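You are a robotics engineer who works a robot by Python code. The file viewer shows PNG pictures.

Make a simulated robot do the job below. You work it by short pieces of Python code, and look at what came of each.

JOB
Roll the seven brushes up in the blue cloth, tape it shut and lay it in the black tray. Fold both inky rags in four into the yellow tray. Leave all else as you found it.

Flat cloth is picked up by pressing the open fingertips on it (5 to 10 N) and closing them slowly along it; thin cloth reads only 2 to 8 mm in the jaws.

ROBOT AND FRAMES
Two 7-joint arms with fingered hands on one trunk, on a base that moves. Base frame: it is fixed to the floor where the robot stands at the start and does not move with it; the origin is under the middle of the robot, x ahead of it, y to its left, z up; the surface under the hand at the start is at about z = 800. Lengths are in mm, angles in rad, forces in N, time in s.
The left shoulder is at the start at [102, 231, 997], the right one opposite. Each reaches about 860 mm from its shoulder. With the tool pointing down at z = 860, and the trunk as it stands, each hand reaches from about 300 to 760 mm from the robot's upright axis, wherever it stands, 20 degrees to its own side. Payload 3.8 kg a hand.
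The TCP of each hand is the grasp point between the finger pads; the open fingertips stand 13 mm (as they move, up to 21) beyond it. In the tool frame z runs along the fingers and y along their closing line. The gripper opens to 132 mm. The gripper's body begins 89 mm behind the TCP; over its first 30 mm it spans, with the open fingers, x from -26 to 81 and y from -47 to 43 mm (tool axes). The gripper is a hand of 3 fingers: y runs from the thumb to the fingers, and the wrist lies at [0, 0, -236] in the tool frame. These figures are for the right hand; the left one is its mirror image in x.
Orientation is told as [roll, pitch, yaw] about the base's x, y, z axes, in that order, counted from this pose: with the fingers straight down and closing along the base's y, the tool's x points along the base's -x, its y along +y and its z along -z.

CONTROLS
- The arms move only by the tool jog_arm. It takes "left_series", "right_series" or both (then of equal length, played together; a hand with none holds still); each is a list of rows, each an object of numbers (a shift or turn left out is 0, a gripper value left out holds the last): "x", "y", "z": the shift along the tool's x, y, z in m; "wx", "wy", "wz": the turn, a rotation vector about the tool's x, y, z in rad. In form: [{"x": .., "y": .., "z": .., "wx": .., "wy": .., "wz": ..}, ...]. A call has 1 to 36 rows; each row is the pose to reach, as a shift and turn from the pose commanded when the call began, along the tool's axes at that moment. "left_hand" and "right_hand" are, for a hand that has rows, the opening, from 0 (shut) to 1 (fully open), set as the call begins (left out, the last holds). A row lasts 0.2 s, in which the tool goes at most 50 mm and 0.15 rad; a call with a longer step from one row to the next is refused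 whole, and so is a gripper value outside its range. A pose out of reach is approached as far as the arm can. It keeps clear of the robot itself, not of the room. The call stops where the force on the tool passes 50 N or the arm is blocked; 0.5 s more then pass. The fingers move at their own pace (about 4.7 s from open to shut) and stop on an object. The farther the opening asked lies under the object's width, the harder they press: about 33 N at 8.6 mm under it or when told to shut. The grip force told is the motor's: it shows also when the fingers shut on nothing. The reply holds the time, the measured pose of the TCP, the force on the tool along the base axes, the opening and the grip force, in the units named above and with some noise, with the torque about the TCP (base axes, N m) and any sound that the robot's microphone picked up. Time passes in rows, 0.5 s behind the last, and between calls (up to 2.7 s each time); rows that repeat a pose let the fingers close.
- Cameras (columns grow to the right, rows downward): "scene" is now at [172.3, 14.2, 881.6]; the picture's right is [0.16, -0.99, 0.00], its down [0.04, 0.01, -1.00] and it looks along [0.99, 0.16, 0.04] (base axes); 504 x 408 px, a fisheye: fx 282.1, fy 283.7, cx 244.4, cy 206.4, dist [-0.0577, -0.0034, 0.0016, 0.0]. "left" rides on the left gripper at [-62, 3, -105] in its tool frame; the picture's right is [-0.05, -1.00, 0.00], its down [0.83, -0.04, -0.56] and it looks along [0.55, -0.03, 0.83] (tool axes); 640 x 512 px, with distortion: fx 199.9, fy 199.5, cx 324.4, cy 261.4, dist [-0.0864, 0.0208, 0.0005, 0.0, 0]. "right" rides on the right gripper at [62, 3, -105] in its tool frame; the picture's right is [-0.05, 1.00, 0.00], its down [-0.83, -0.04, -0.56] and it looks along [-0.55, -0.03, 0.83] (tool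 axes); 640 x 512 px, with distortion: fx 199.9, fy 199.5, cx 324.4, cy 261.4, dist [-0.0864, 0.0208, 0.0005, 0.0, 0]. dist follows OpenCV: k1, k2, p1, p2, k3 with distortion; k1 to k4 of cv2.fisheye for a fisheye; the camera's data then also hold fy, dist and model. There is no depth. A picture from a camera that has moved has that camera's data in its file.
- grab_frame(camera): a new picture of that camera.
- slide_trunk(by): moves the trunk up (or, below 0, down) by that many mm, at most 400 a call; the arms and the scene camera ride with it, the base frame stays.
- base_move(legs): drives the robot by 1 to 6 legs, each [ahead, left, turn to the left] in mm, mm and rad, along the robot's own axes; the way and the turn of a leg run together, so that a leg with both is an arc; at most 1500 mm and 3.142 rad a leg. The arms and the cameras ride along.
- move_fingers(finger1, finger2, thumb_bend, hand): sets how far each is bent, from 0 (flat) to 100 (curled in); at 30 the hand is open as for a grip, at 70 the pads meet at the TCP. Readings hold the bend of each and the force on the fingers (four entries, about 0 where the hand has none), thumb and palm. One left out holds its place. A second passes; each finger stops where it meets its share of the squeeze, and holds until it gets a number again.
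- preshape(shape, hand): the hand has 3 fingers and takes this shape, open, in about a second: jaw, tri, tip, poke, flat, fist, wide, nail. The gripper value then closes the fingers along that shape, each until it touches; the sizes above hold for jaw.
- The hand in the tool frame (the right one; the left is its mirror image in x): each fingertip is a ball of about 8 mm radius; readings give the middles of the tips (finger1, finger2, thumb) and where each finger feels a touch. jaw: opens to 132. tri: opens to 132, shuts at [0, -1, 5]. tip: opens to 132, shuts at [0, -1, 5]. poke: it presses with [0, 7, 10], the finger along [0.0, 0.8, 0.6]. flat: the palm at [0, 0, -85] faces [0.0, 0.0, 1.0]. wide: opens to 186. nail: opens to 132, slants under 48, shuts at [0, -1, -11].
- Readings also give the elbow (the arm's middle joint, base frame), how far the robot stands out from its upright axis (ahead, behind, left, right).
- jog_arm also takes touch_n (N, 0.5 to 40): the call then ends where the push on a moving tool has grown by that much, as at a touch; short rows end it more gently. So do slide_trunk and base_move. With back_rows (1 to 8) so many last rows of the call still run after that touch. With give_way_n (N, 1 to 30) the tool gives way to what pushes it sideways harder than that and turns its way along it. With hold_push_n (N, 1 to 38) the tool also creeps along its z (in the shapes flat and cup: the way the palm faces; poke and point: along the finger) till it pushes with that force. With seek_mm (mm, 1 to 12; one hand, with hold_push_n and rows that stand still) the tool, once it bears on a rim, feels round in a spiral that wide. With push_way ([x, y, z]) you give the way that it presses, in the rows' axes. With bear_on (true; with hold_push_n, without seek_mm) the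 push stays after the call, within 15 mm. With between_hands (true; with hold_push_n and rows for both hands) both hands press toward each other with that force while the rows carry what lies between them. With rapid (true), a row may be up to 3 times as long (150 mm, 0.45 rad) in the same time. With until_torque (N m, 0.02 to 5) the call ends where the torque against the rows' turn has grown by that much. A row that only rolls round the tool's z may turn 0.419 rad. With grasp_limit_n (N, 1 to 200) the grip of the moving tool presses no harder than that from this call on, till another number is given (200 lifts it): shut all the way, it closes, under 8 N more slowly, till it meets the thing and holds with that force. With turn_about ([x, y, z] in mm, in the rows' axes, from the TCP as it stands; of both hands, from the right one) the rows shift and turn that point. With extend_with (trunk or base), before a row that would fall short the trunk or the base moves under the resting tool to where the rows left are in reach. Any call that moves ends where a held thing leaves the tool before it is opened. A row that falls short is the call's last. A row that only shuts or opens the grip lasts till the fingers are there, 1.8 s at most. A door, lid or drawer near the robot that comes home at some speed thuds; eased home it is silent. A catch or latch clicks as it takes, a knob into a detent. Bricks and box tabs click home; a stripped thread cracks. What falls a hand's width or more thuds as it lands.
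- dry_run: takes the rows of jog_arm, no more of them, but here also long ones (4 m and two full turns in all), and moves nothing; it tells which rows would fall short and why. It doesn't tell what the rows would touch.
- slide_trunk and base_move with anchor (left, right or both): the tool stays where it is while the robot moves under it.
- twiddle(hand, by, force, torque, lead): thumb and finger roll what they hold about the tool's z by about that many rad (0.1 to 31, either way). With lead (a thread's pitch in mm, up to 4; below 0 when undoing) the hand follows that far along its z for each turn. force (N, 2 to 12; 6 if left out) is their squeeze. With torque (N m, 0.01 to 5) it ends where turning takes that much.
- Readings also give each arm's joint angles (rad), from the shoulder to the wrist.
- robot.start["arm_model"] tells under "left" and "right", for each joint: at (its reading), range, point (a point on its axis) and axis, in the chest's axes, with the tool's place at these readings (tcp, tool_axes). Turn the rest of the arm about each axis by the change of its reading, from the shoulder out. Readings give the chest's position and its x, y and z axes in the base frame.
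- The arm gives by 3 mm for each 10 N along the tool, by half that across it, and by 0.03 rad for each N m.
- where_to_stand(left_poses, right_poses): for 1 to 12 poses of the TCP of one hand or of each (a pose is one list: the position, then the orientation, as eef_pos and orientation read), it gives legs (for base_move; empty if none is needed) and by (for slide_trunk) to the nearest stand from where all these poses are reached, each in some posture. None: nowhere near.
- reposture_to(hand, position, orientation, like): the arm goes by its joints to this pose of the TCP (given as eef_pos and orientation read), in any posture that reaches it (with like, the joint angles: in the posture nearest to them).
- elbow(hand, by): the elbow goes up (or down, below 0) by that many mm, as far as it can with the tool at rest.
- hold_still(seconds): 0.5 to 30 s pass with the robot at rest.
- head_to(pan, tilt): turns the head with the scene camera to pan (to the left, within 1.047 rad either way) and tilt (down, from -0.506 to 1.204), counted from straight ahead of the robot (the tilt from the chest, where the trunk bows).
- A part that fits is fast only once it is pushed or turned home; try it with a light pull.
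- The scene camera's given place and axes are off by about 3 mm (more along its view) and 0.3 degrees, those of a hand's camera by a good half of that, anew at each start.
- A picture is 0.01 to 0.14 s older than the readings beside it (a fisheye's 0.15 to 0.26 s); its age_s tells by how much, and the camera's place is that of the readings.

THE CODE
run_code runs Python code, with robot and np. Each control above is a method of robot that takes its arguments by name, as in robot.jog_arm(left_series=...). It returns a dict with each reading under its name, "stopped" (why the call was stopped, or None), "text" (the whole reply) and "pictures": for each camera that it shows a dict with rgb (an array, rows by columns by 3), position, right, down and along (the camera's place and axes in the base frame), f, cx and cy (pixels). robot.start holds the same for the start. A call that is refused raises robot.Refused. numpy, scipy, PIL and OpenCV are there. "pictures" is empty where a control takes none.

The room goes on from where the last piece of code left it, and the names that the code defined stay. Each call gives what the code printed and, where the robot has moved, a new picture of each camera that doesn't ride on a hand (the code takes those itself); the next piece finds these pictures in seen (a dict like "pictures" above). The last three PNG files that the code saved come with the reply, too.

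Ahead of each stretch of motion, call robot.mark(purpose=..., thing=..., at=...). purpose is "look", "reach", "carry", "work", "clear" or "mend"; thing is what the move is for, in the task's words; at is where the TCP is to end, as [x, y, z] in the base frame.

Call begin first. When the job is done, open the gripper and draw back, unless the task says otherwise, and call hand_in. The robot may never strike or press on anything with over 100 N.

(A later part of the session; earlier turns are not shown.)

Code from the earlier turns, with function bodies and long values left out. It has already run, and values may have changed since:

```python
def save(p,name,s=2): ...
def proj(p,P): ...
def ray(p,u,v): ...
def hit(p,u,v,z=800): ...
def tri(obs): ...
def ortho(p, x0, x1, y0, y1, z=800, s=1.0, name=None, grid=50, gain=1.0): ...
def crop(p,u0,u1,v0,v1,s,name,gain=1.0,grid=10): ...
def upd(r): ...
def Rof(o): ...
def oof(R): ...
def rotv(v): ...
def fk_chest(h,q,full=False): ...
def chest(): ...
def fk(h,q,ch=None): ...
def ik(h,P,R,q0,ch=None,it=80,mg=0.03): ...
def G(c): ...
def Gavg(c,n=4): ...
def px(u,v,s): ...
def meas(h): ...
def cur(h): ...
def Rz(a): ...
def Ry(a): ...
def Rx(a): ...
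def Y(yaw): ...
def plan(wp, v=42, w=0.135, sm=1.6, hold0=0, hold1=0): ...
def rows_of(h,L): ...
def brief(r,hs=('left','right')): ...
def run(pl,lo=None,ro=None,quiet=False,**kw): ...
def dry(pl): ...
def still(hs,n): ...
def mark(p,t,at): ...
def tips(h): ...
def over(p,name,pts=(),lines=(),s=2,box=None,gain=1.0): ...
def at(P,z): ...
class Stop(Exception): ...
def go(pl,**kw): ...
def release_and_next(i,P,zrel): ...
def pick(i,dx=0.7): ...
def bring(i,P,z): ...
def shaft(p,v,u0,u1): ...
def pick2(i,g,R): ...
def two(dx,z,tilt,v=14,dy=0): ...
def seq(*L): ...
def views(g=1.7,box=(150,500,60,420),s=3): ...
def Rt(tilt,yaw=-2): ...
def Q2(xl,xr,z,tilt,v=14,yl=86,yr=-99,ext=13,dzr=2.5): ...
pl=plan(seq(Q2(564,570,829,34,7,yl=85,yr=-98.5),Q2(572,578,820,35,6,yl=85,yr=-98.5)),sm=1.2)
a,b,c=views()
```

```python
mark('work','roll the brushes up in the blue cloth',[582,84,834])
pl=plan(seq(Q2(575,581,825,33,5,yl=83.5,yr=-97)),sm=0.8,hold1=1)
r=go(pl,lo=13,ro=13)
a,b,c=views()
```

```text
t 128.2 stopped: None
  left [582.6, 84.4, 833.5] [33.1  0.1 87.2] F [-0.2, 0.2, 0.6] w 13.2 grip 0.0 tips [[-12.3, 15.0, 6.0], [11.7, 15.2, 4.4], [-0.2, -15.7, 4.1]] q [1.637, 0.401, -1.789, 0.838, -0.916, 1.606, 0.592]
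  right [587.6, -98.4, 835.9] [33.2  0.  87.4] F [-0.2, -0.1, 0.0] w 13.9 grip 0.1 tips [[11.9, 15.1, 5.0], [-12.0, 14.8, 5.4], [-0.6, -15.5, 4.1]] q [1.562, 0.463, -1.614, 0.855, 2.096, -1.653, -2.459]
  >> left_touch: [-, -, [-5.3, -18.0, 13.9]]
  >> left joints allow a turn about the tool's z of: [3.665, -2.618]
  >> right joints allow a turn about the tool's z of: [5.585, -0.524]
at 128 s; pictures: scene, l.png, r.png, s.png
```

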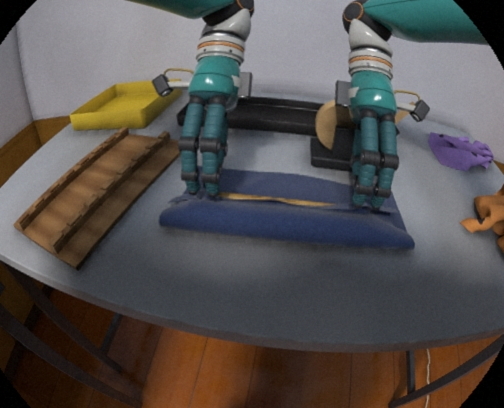

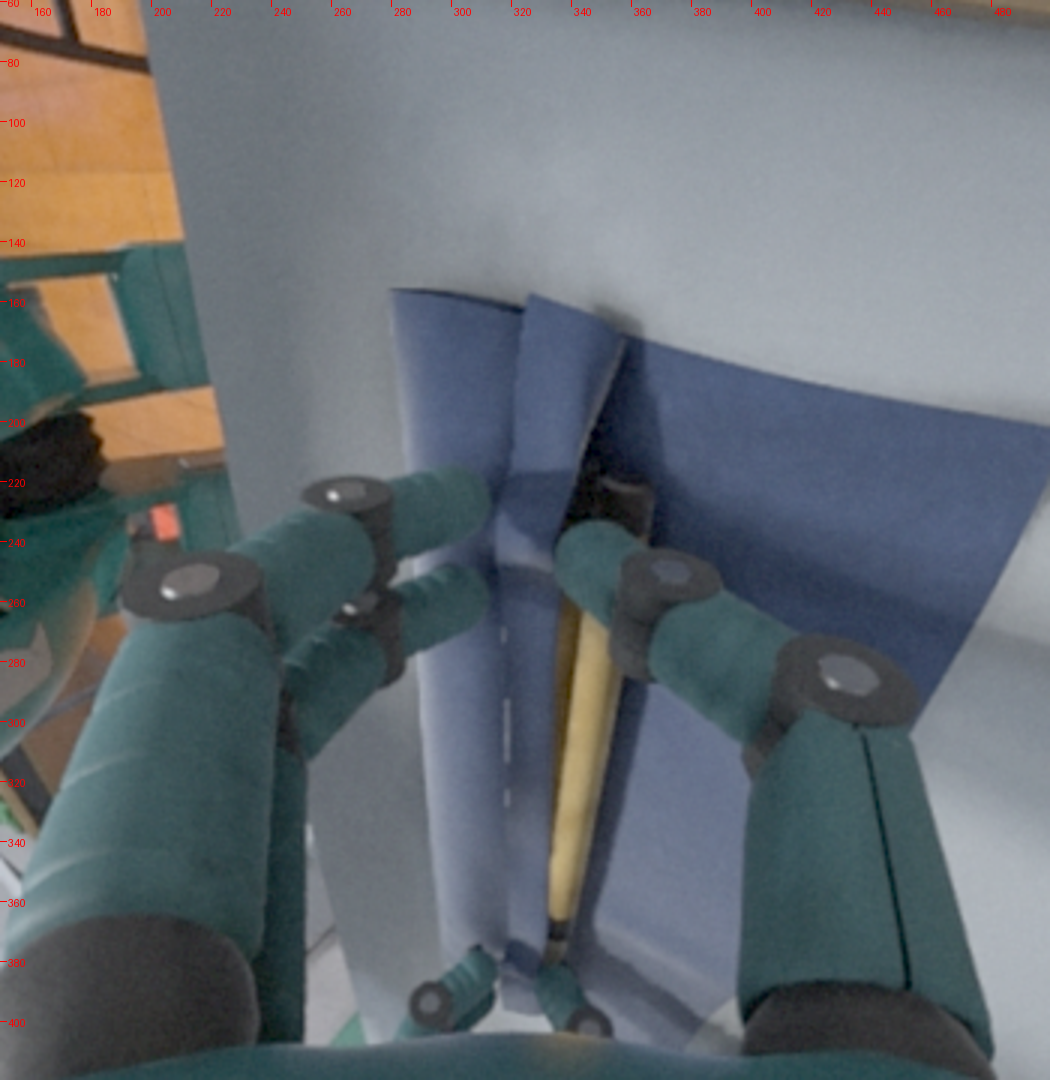

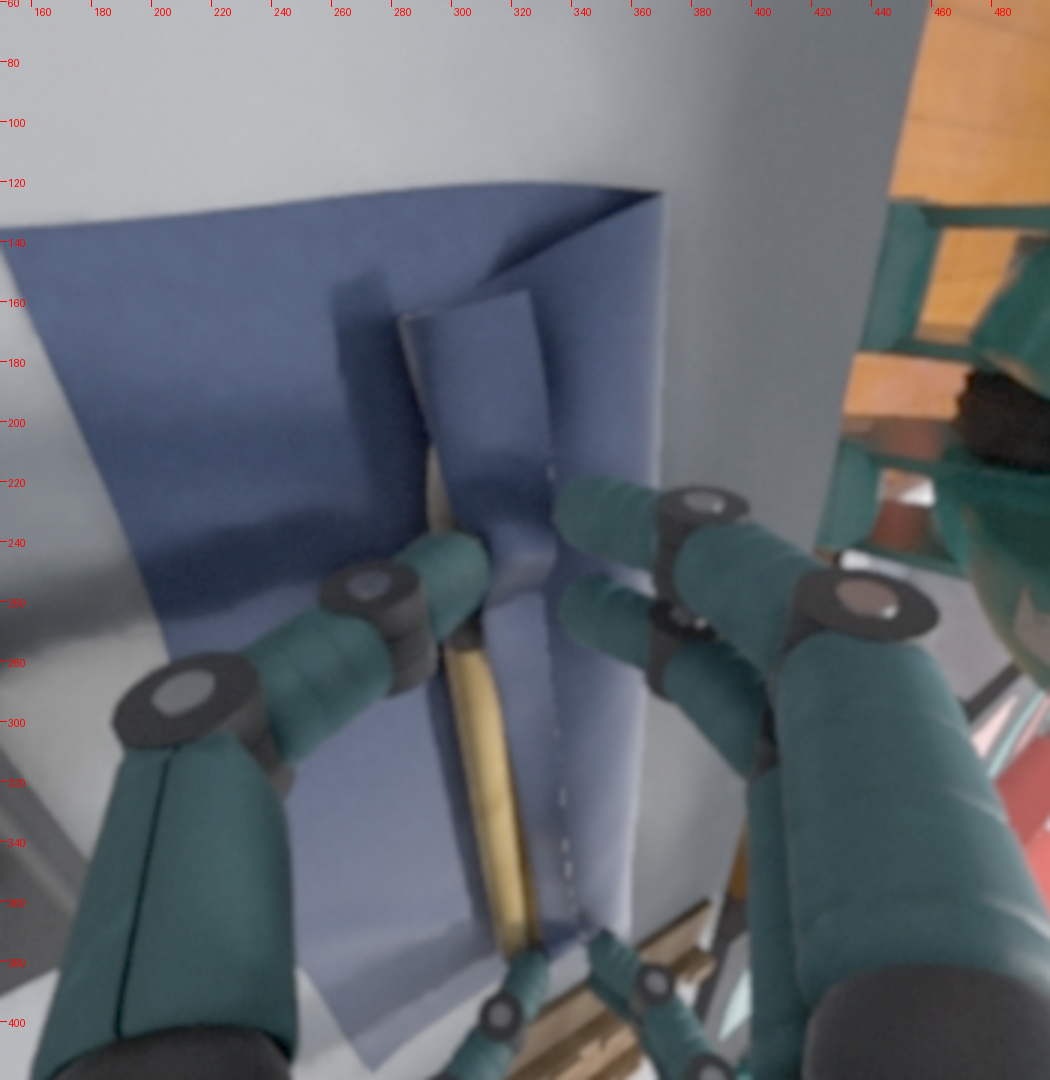

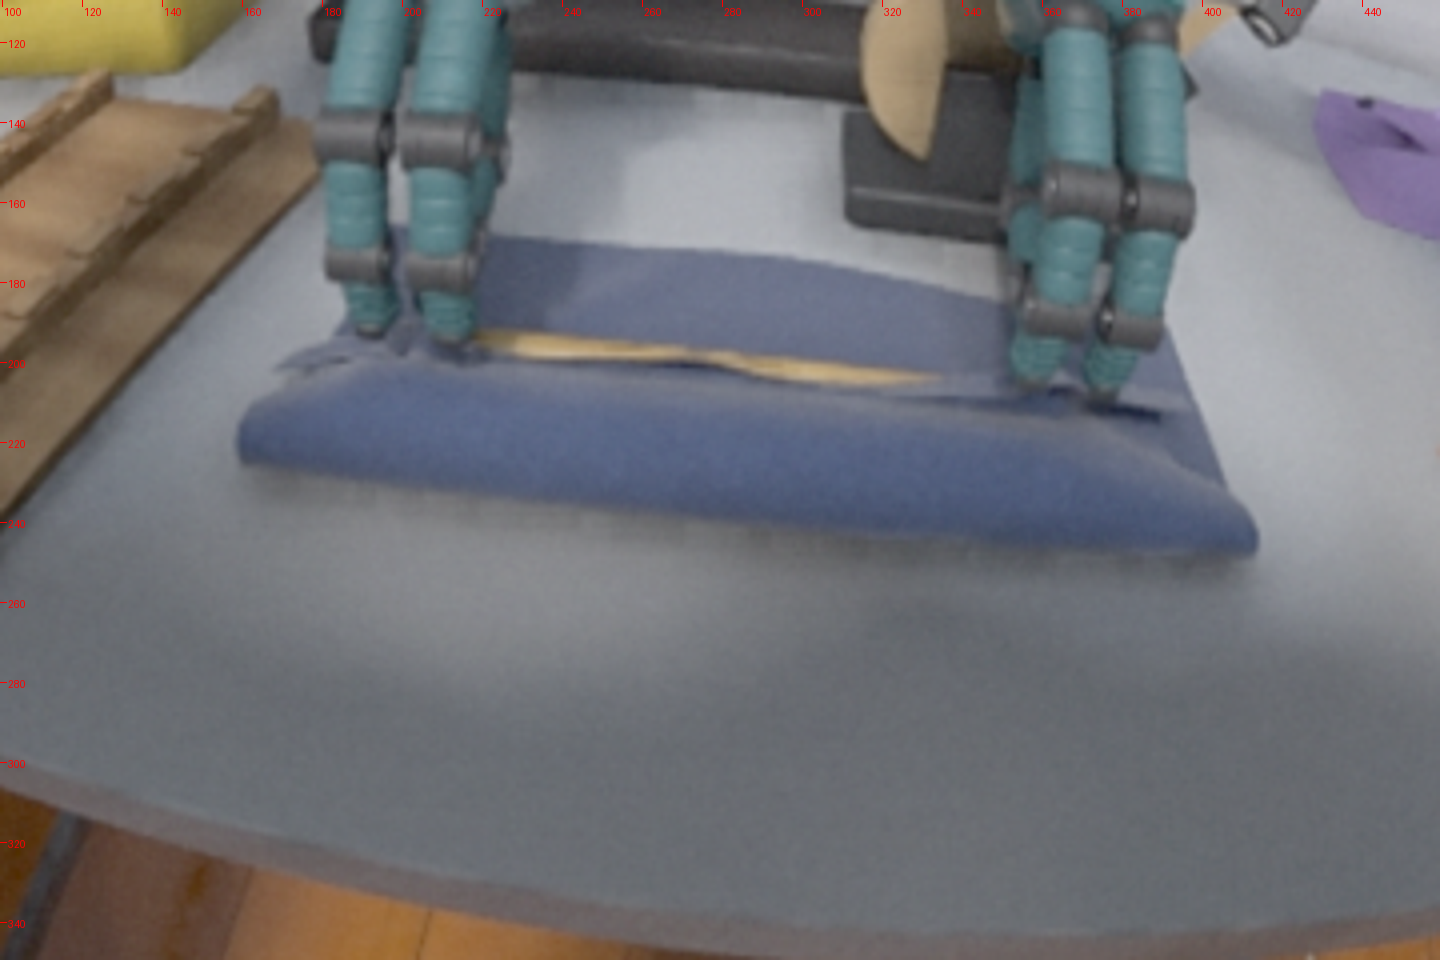

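```python
def plane_of(p,uv):
    n=np.cross(ray(p,*uv[0]),ray(p,*uv[1])); n/=np.linalg.norm(n); return n,n@p['position']
def line_at(pl1,pl2,y):
    A=np.array([pl1[0],pl2[0],[0,1,0]]); return np.linalg.solve(A,[pl1[1],pl2[1],y])
# scene camera correction: table appears at z=807 there, 801 for the left arm
def cs(p):
    q=dict(p); q['position']=p['position']+np.array([0,0,-6.]); return q
crop(c,160,410,185,235,6,'s.png',1.7)
crop(a,290,380,150,390,5,'l.png',2.0)
crop(b,280,370,150,390,5,'r.png',2.0)
for y in(85,0,-98):
    print(y,line_at(plane_of(a,[(318,270),(319,325)]),plane_of(cs(c),[(230,201),(300,206.5)]),y).round(1),
      line_at(plane_of(b,[(333,280),(339,350)]),plane_of(cs(c),[(300,206.5),(350,210)]),y).round(1))
```

```text
85 [567.9  85.  819.5] [570.   85.  816.1]
0 [568.4   0.  819.1] [570.6   0.  816.8]
-98 [569.  -98.  818.6] [571.4 -98.  817.5]
at 128 s; pictures: s.png, l.png, r.png
```

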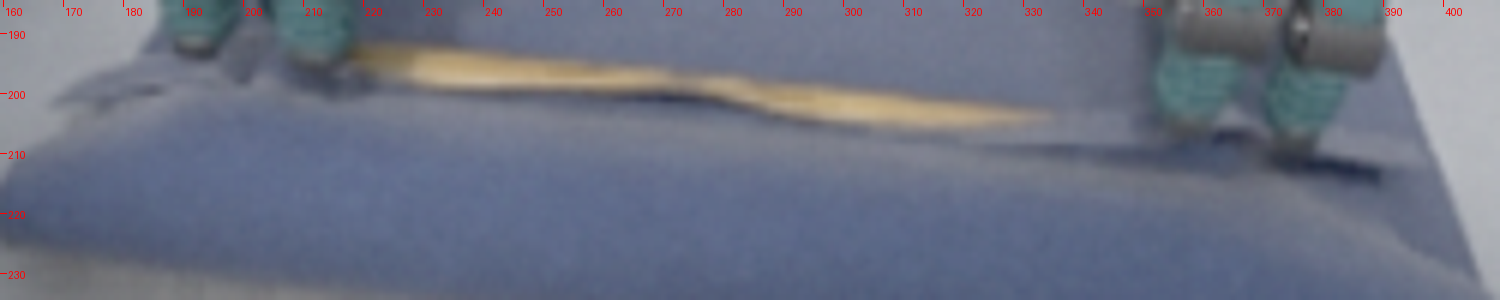

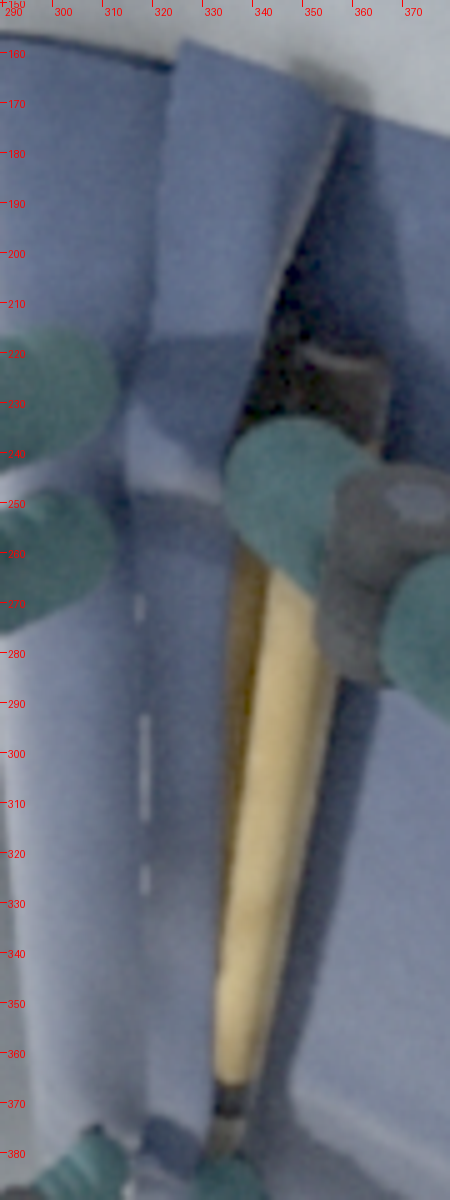

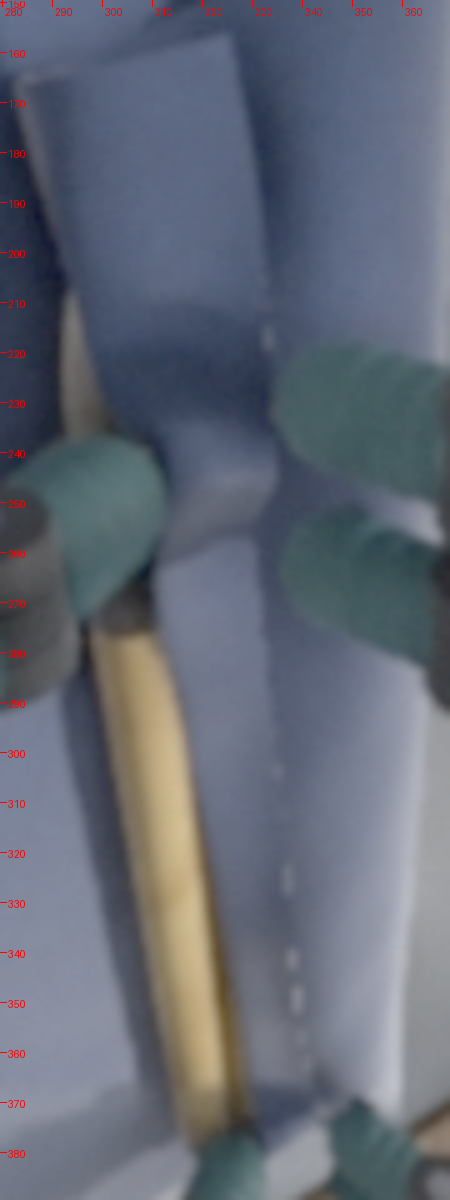

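```python
YL,YR=72.,-66.
def T2(xl,xr,z,tilt,v=14,yaw=-1.0,off=(0,0,0),dzr=2.5):
    R=Rt(tilt,yaw); o=R@np.array(off,float)
    return {'left':(np.array([xl,YL,z])-o,R,v),'right':(np.array([xr,YR,z+dzr])-o,R,v)}
mark('work','roll the brushes up in the blue cloth',[565,YL,816])
go(plan(seq(Q2(575,581,839,26,14,yl=83.5,yr=-97)),sm=0.6),quiet=True)
r=go(plan(seq(T2(566,567,850,0,8),T2(565,566,836,0,8))),lo=72,ro=72)
a,b,c=views(box=(130,520,60,420))
ortho(a,490,680,-20,170,807,5,'l.png',grid=10,gain=2);
ortho(b,490,680,-190,0,810,5,'r.png',grid=10,gain=2);
print(tips('left').round(1),tips('right').round(1))
```

```text
t 131.3 stopped: None
  left [564.9, 72.1, 836.2] [-0.1 -0.1 89.1] F [-0.3, 0.1, 0.3] w 71.1 grip 0.0 tips [[-11.8, 43.6, 5.2], [12.8, 44.5, 5.0], [0.1, -45.5, 3.7]] q [1.883, 0.67, -1.969, 1.724, -1.407, 0.925, 1.309]
  right [565.9, -65.8, 839.5] [-0.4 -0.3 88.8] F [0.0, 0.0, 0.1] w 71.4 grip 0.0 tips [[12.5, 43.2, 5.1], [-11.9, 43.7, 4.4], [0.5, -44.9, 4.0]] q [1.74, 0.707, -1.761, 1.724, 1.604, -1.087, -1.77]
  >> left joints allow a turn about the tool's z of: [4.189, -1.745]
  >> right joints allow a turn about the tool's z of: [5.236, -1.222]
[[521.5  84.6 830.9]
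 [520.2  60.  831.1]
 [610.4  71.3 832.6]] [[522.5 -77.4 834. ]
 [522.5 -53.  834.9]
 [610.8 -67.2 835.8]]
at 131 s; pictures: scene, s.png, l.png, r.png
```

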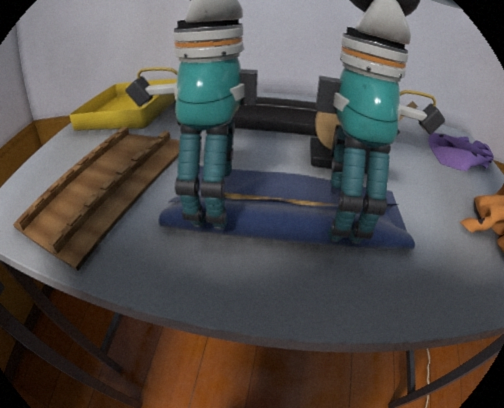

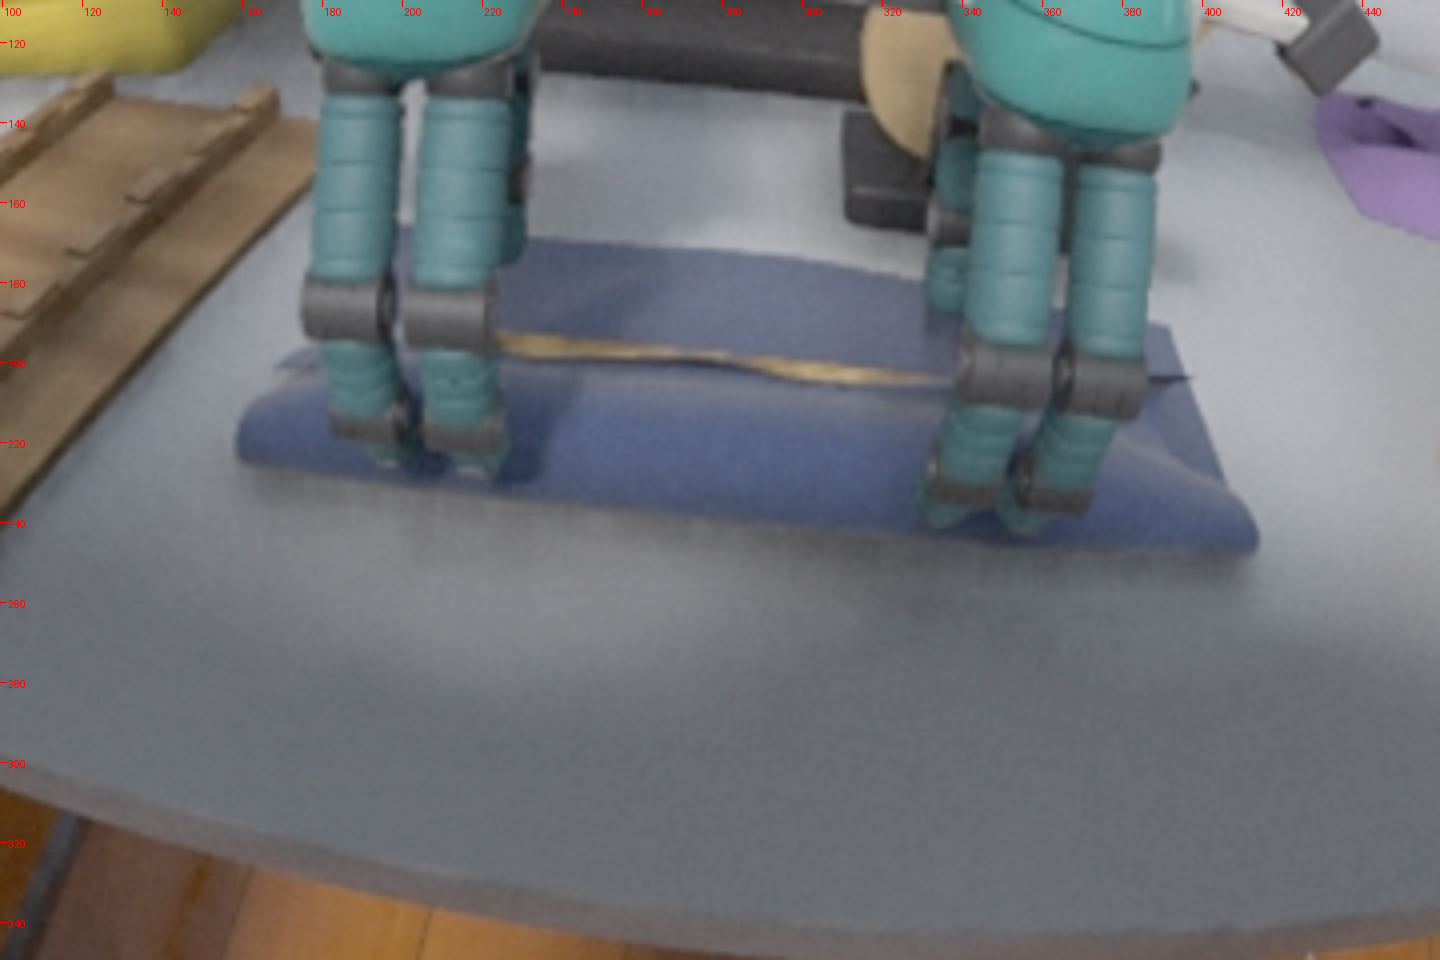

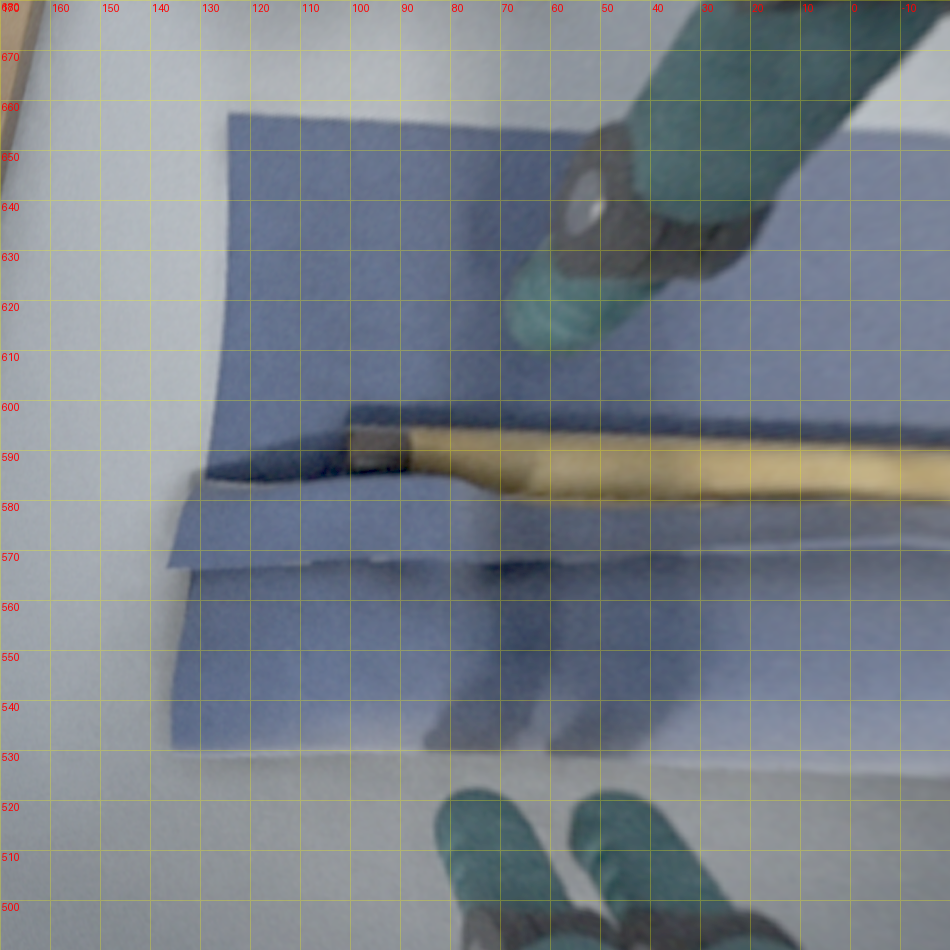

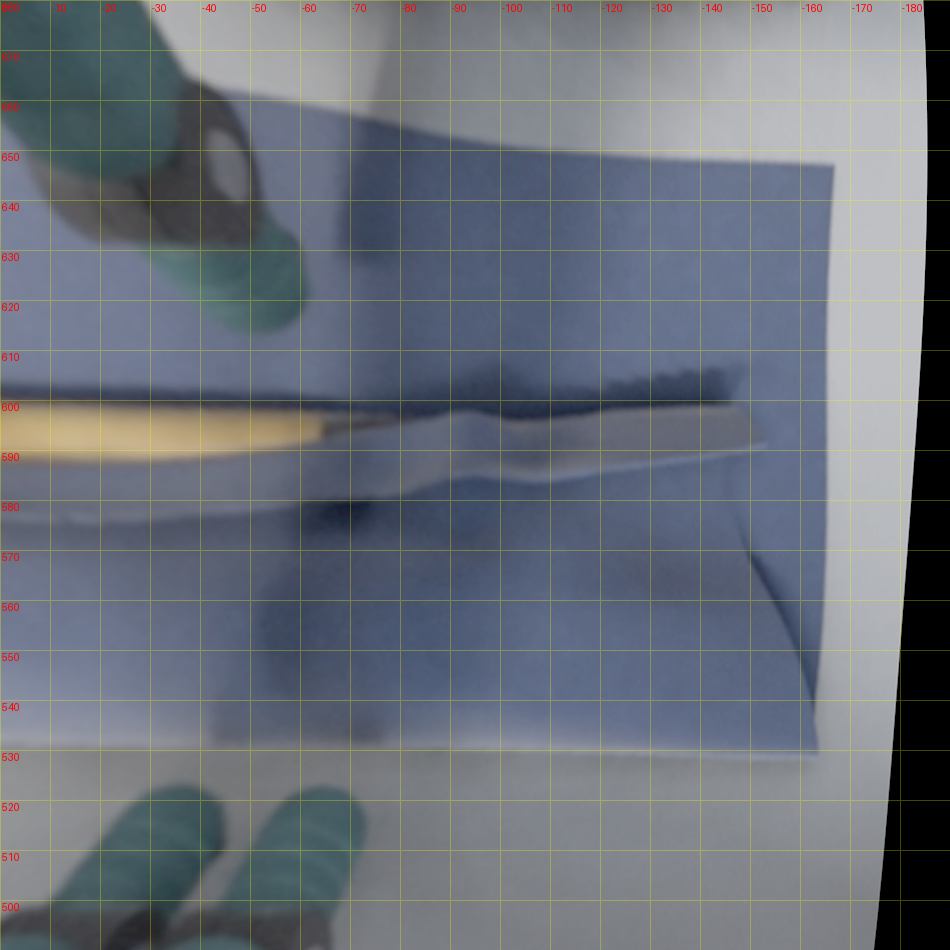

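```python
mark('work','roll the brushes up in the blue cloth',[561,YL,815.5])
go(plan(seq(T2(561,563.5,815.5,0,12,yaw=-1.5)),sm=1),quiet=True)
r=go(still(['left','right'],2),lo=60,ro=61,grasp_limit_n=3)
a,b,c=views(box=(170,480,100,400),s=4)
```

```text
t 133.3 stopped: None
  left [561.3, 72.1, 816.2] [-0.1 -0.1 88.6] F [-0.1, -0.2, 0.0] w 59.7 grip 0.0 tips [[-12.3, 37.5, 5.0], [11.5, 37.9, 4.8], [-0.2, -39.1, 3.7]] q [1.85, 0.649, -1.986, 1.714, -1.445, 0.895, 1.323]
  right [564.2, -66.5, 818.9] [-0.3 -0.2 88.3] F [0.0, 0.1, 0.1] w 60.4 grip 0.1 tips [[11.3, 37.8, 5.2], [-12.1, 37.3, 5.0], [0.4, -39.1, 3.6]] q [1.703, 0.688, -1.775, 1.705, 1.569, -1.066, -1.754]
  >> left_mean force: [-0.16, -0.22, -0.08]
  >> right_mean force: [0.1, 0.22, 0.11]
  >> left joints allow a turn about the tool's z of: [4.189, -2.094]
  >> right joints allow a turn about the tool's z of: [4.712, -1.222]
at 133 s; pictures: scene, l.png, r.png, s.png
```

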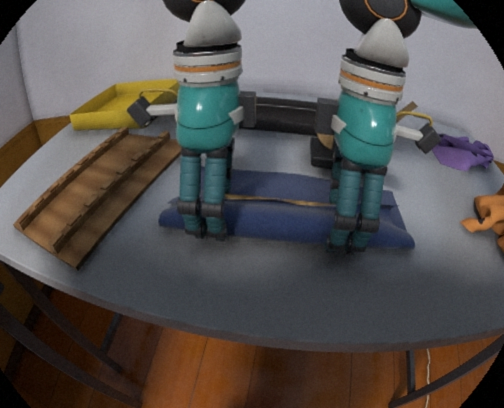

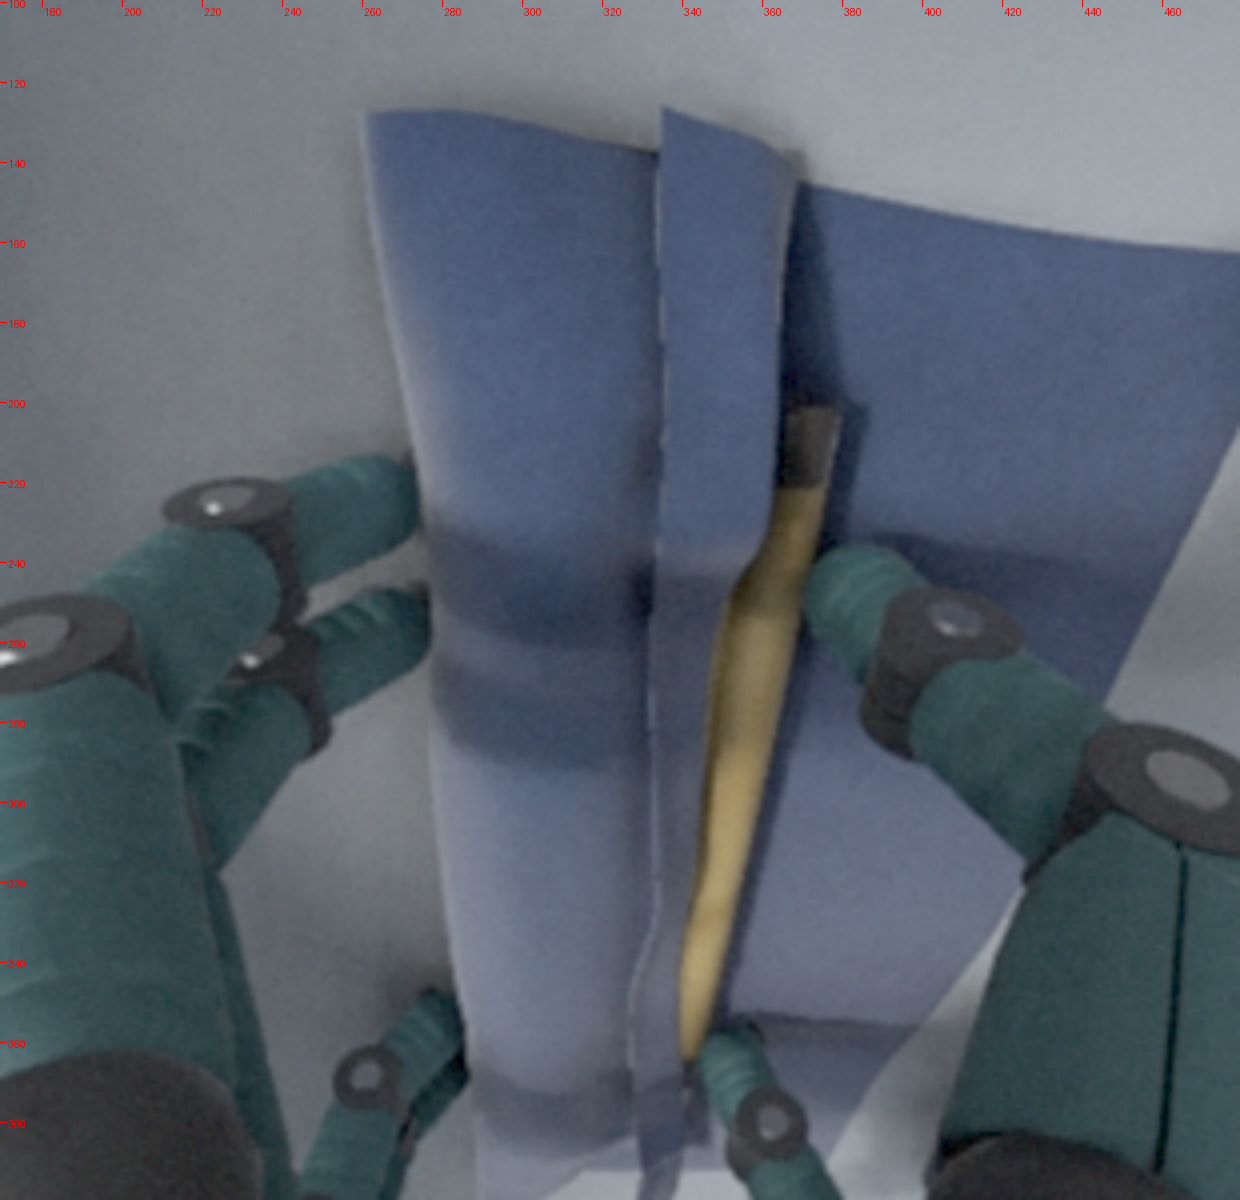

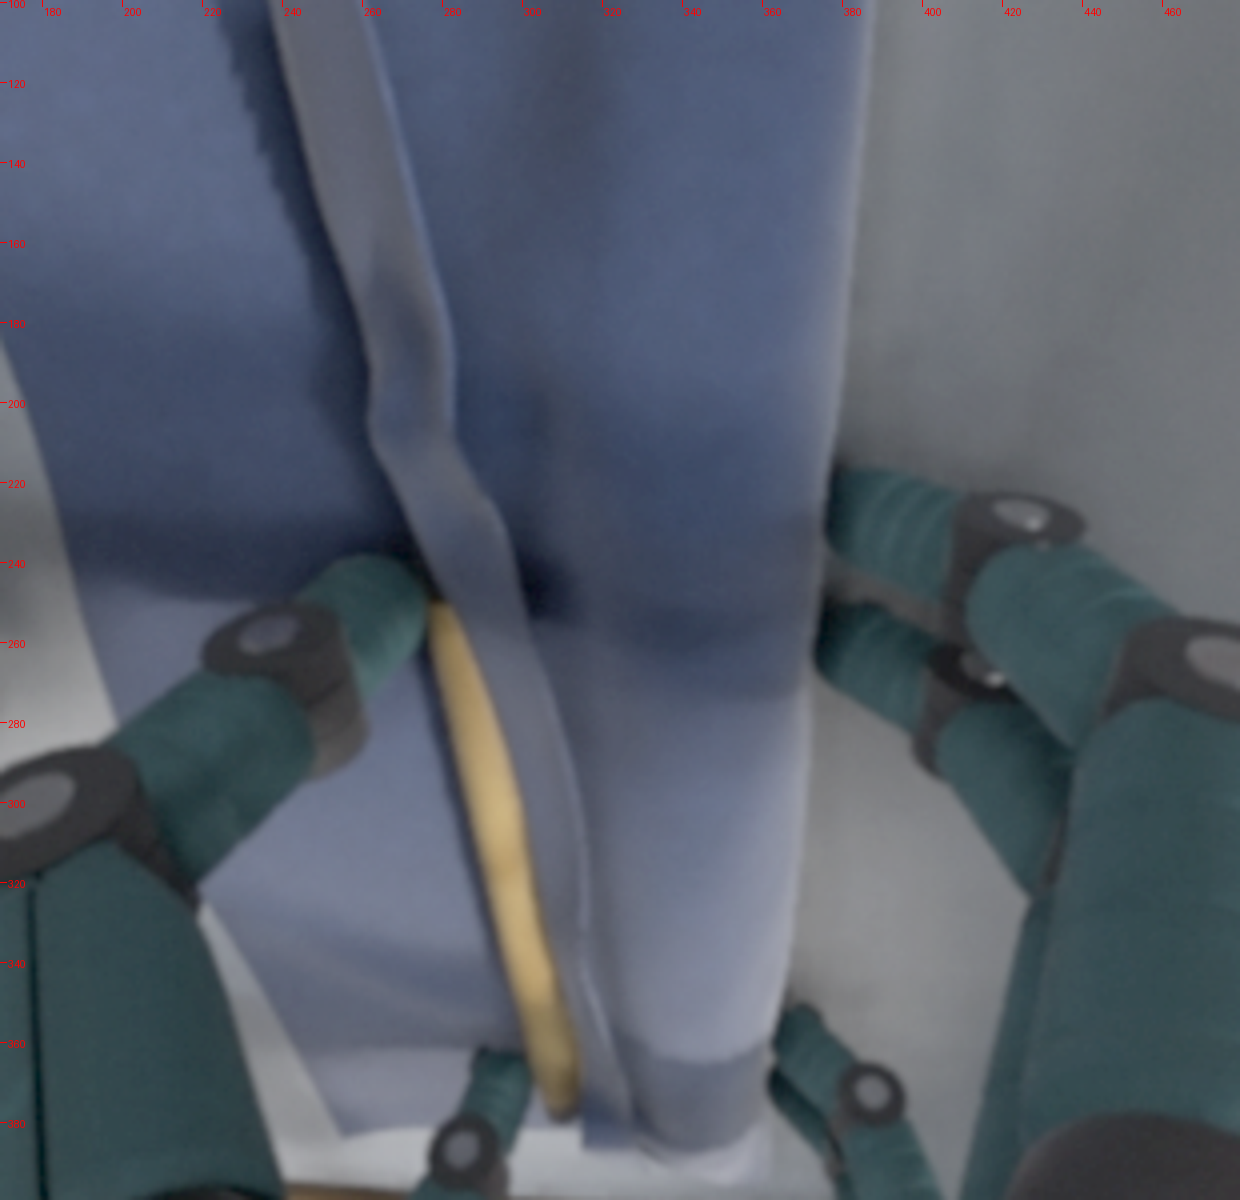

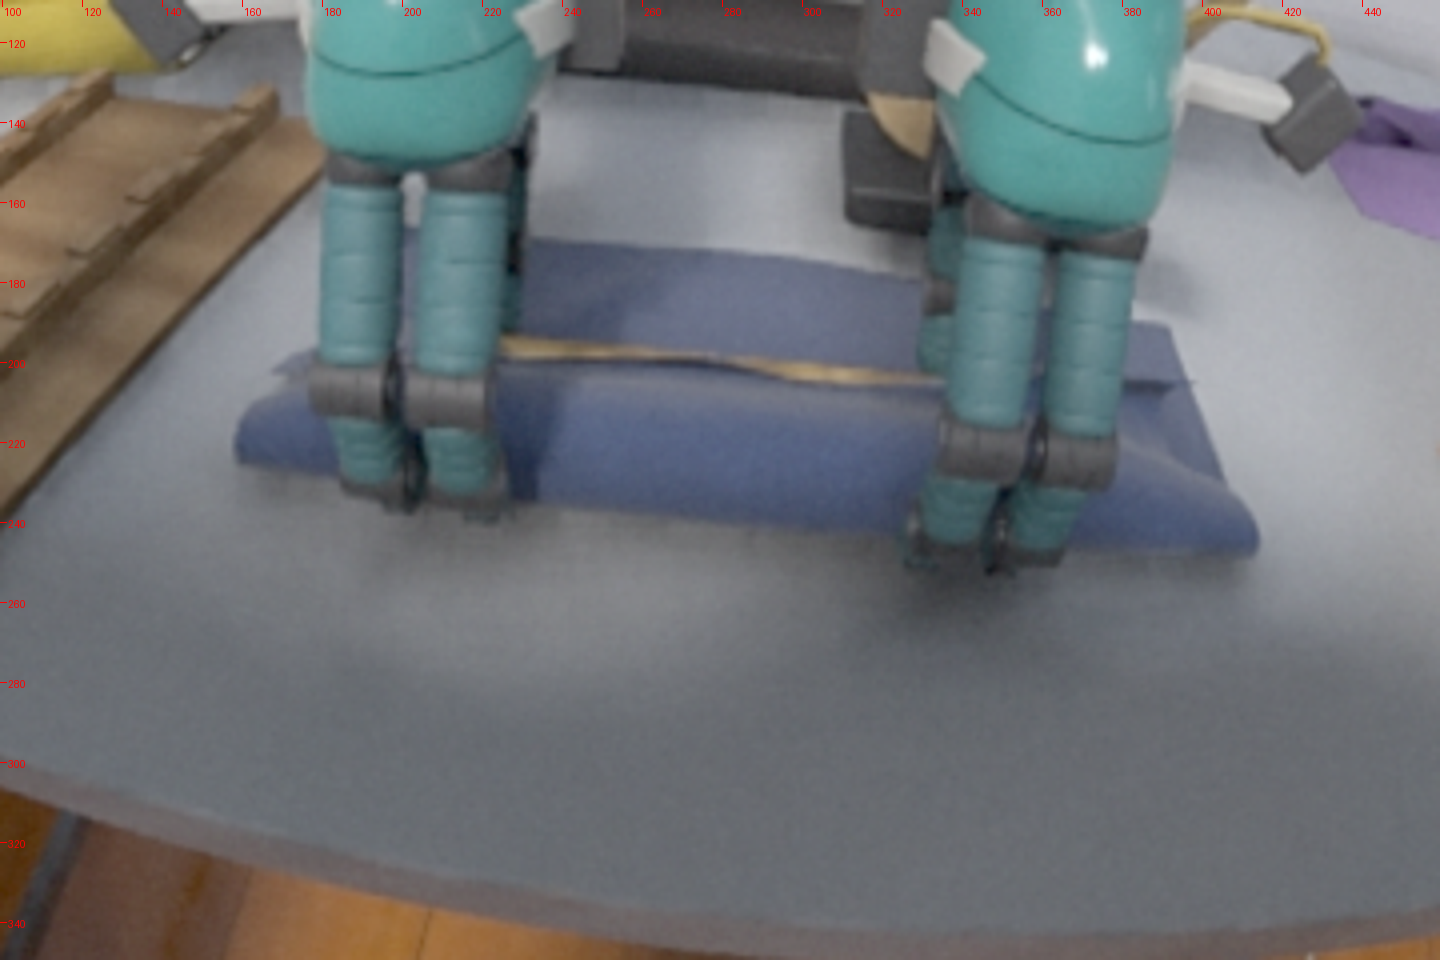

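```python
mark('work','roll the brushes up in the blue cloth',[568,YL,823])
pl=plan(seq(T2(600,603,812,5,4,yaw=-1.5,off=(0,-36,3.7)),T2(598.5,601.5,811.5,15,4,yaw=-1.5,off=(0,-32,3.7))),w=0.06,sm=1)
r=go(pl,lo=45,ro=45,grasp_limit_n=3)
a,b,c=views(box=(170,480,100,400),s=4)
```

```text
t 135.0 stopped: None
  left [568.3, 72.6, 824.1] [14.8 -0.1 88.5] F [0.0, 0.2, -0.5] w 44.5 grip 0.1 tips [[-11.8, 30.1, 4.5], [11.9, 29.9, 4.7], [-0.1, -31.2, 5.2]] q [1.752, 0.593, -1.868, 1.403, -1.117, 1.159, 0.949]
  right [571.6, -64.7, 827.2] [14.9 -0.3 88.2] F [0.2, -0.1, 0.3] w 44.9 grip 2.8 tips [[12.3, 29.7, 4.2], [-11.6, 29.2, 5.4], [0.9, -30.6, 2.5]] q [1.651, 0.607, -1.695, 1.386, 1.904, -1.262, -2.103]
  >> right_touch: [-, -, [-0.4, -24.3, 9.6]]
  >> left joints allow a turn about the tool's z of: [4.014, -2.443]
  >> right joints allow a turn about the tool's z of: [5.585, -0.873]
at 136 s; pictures: scene, l.png, r.png, s.png
```

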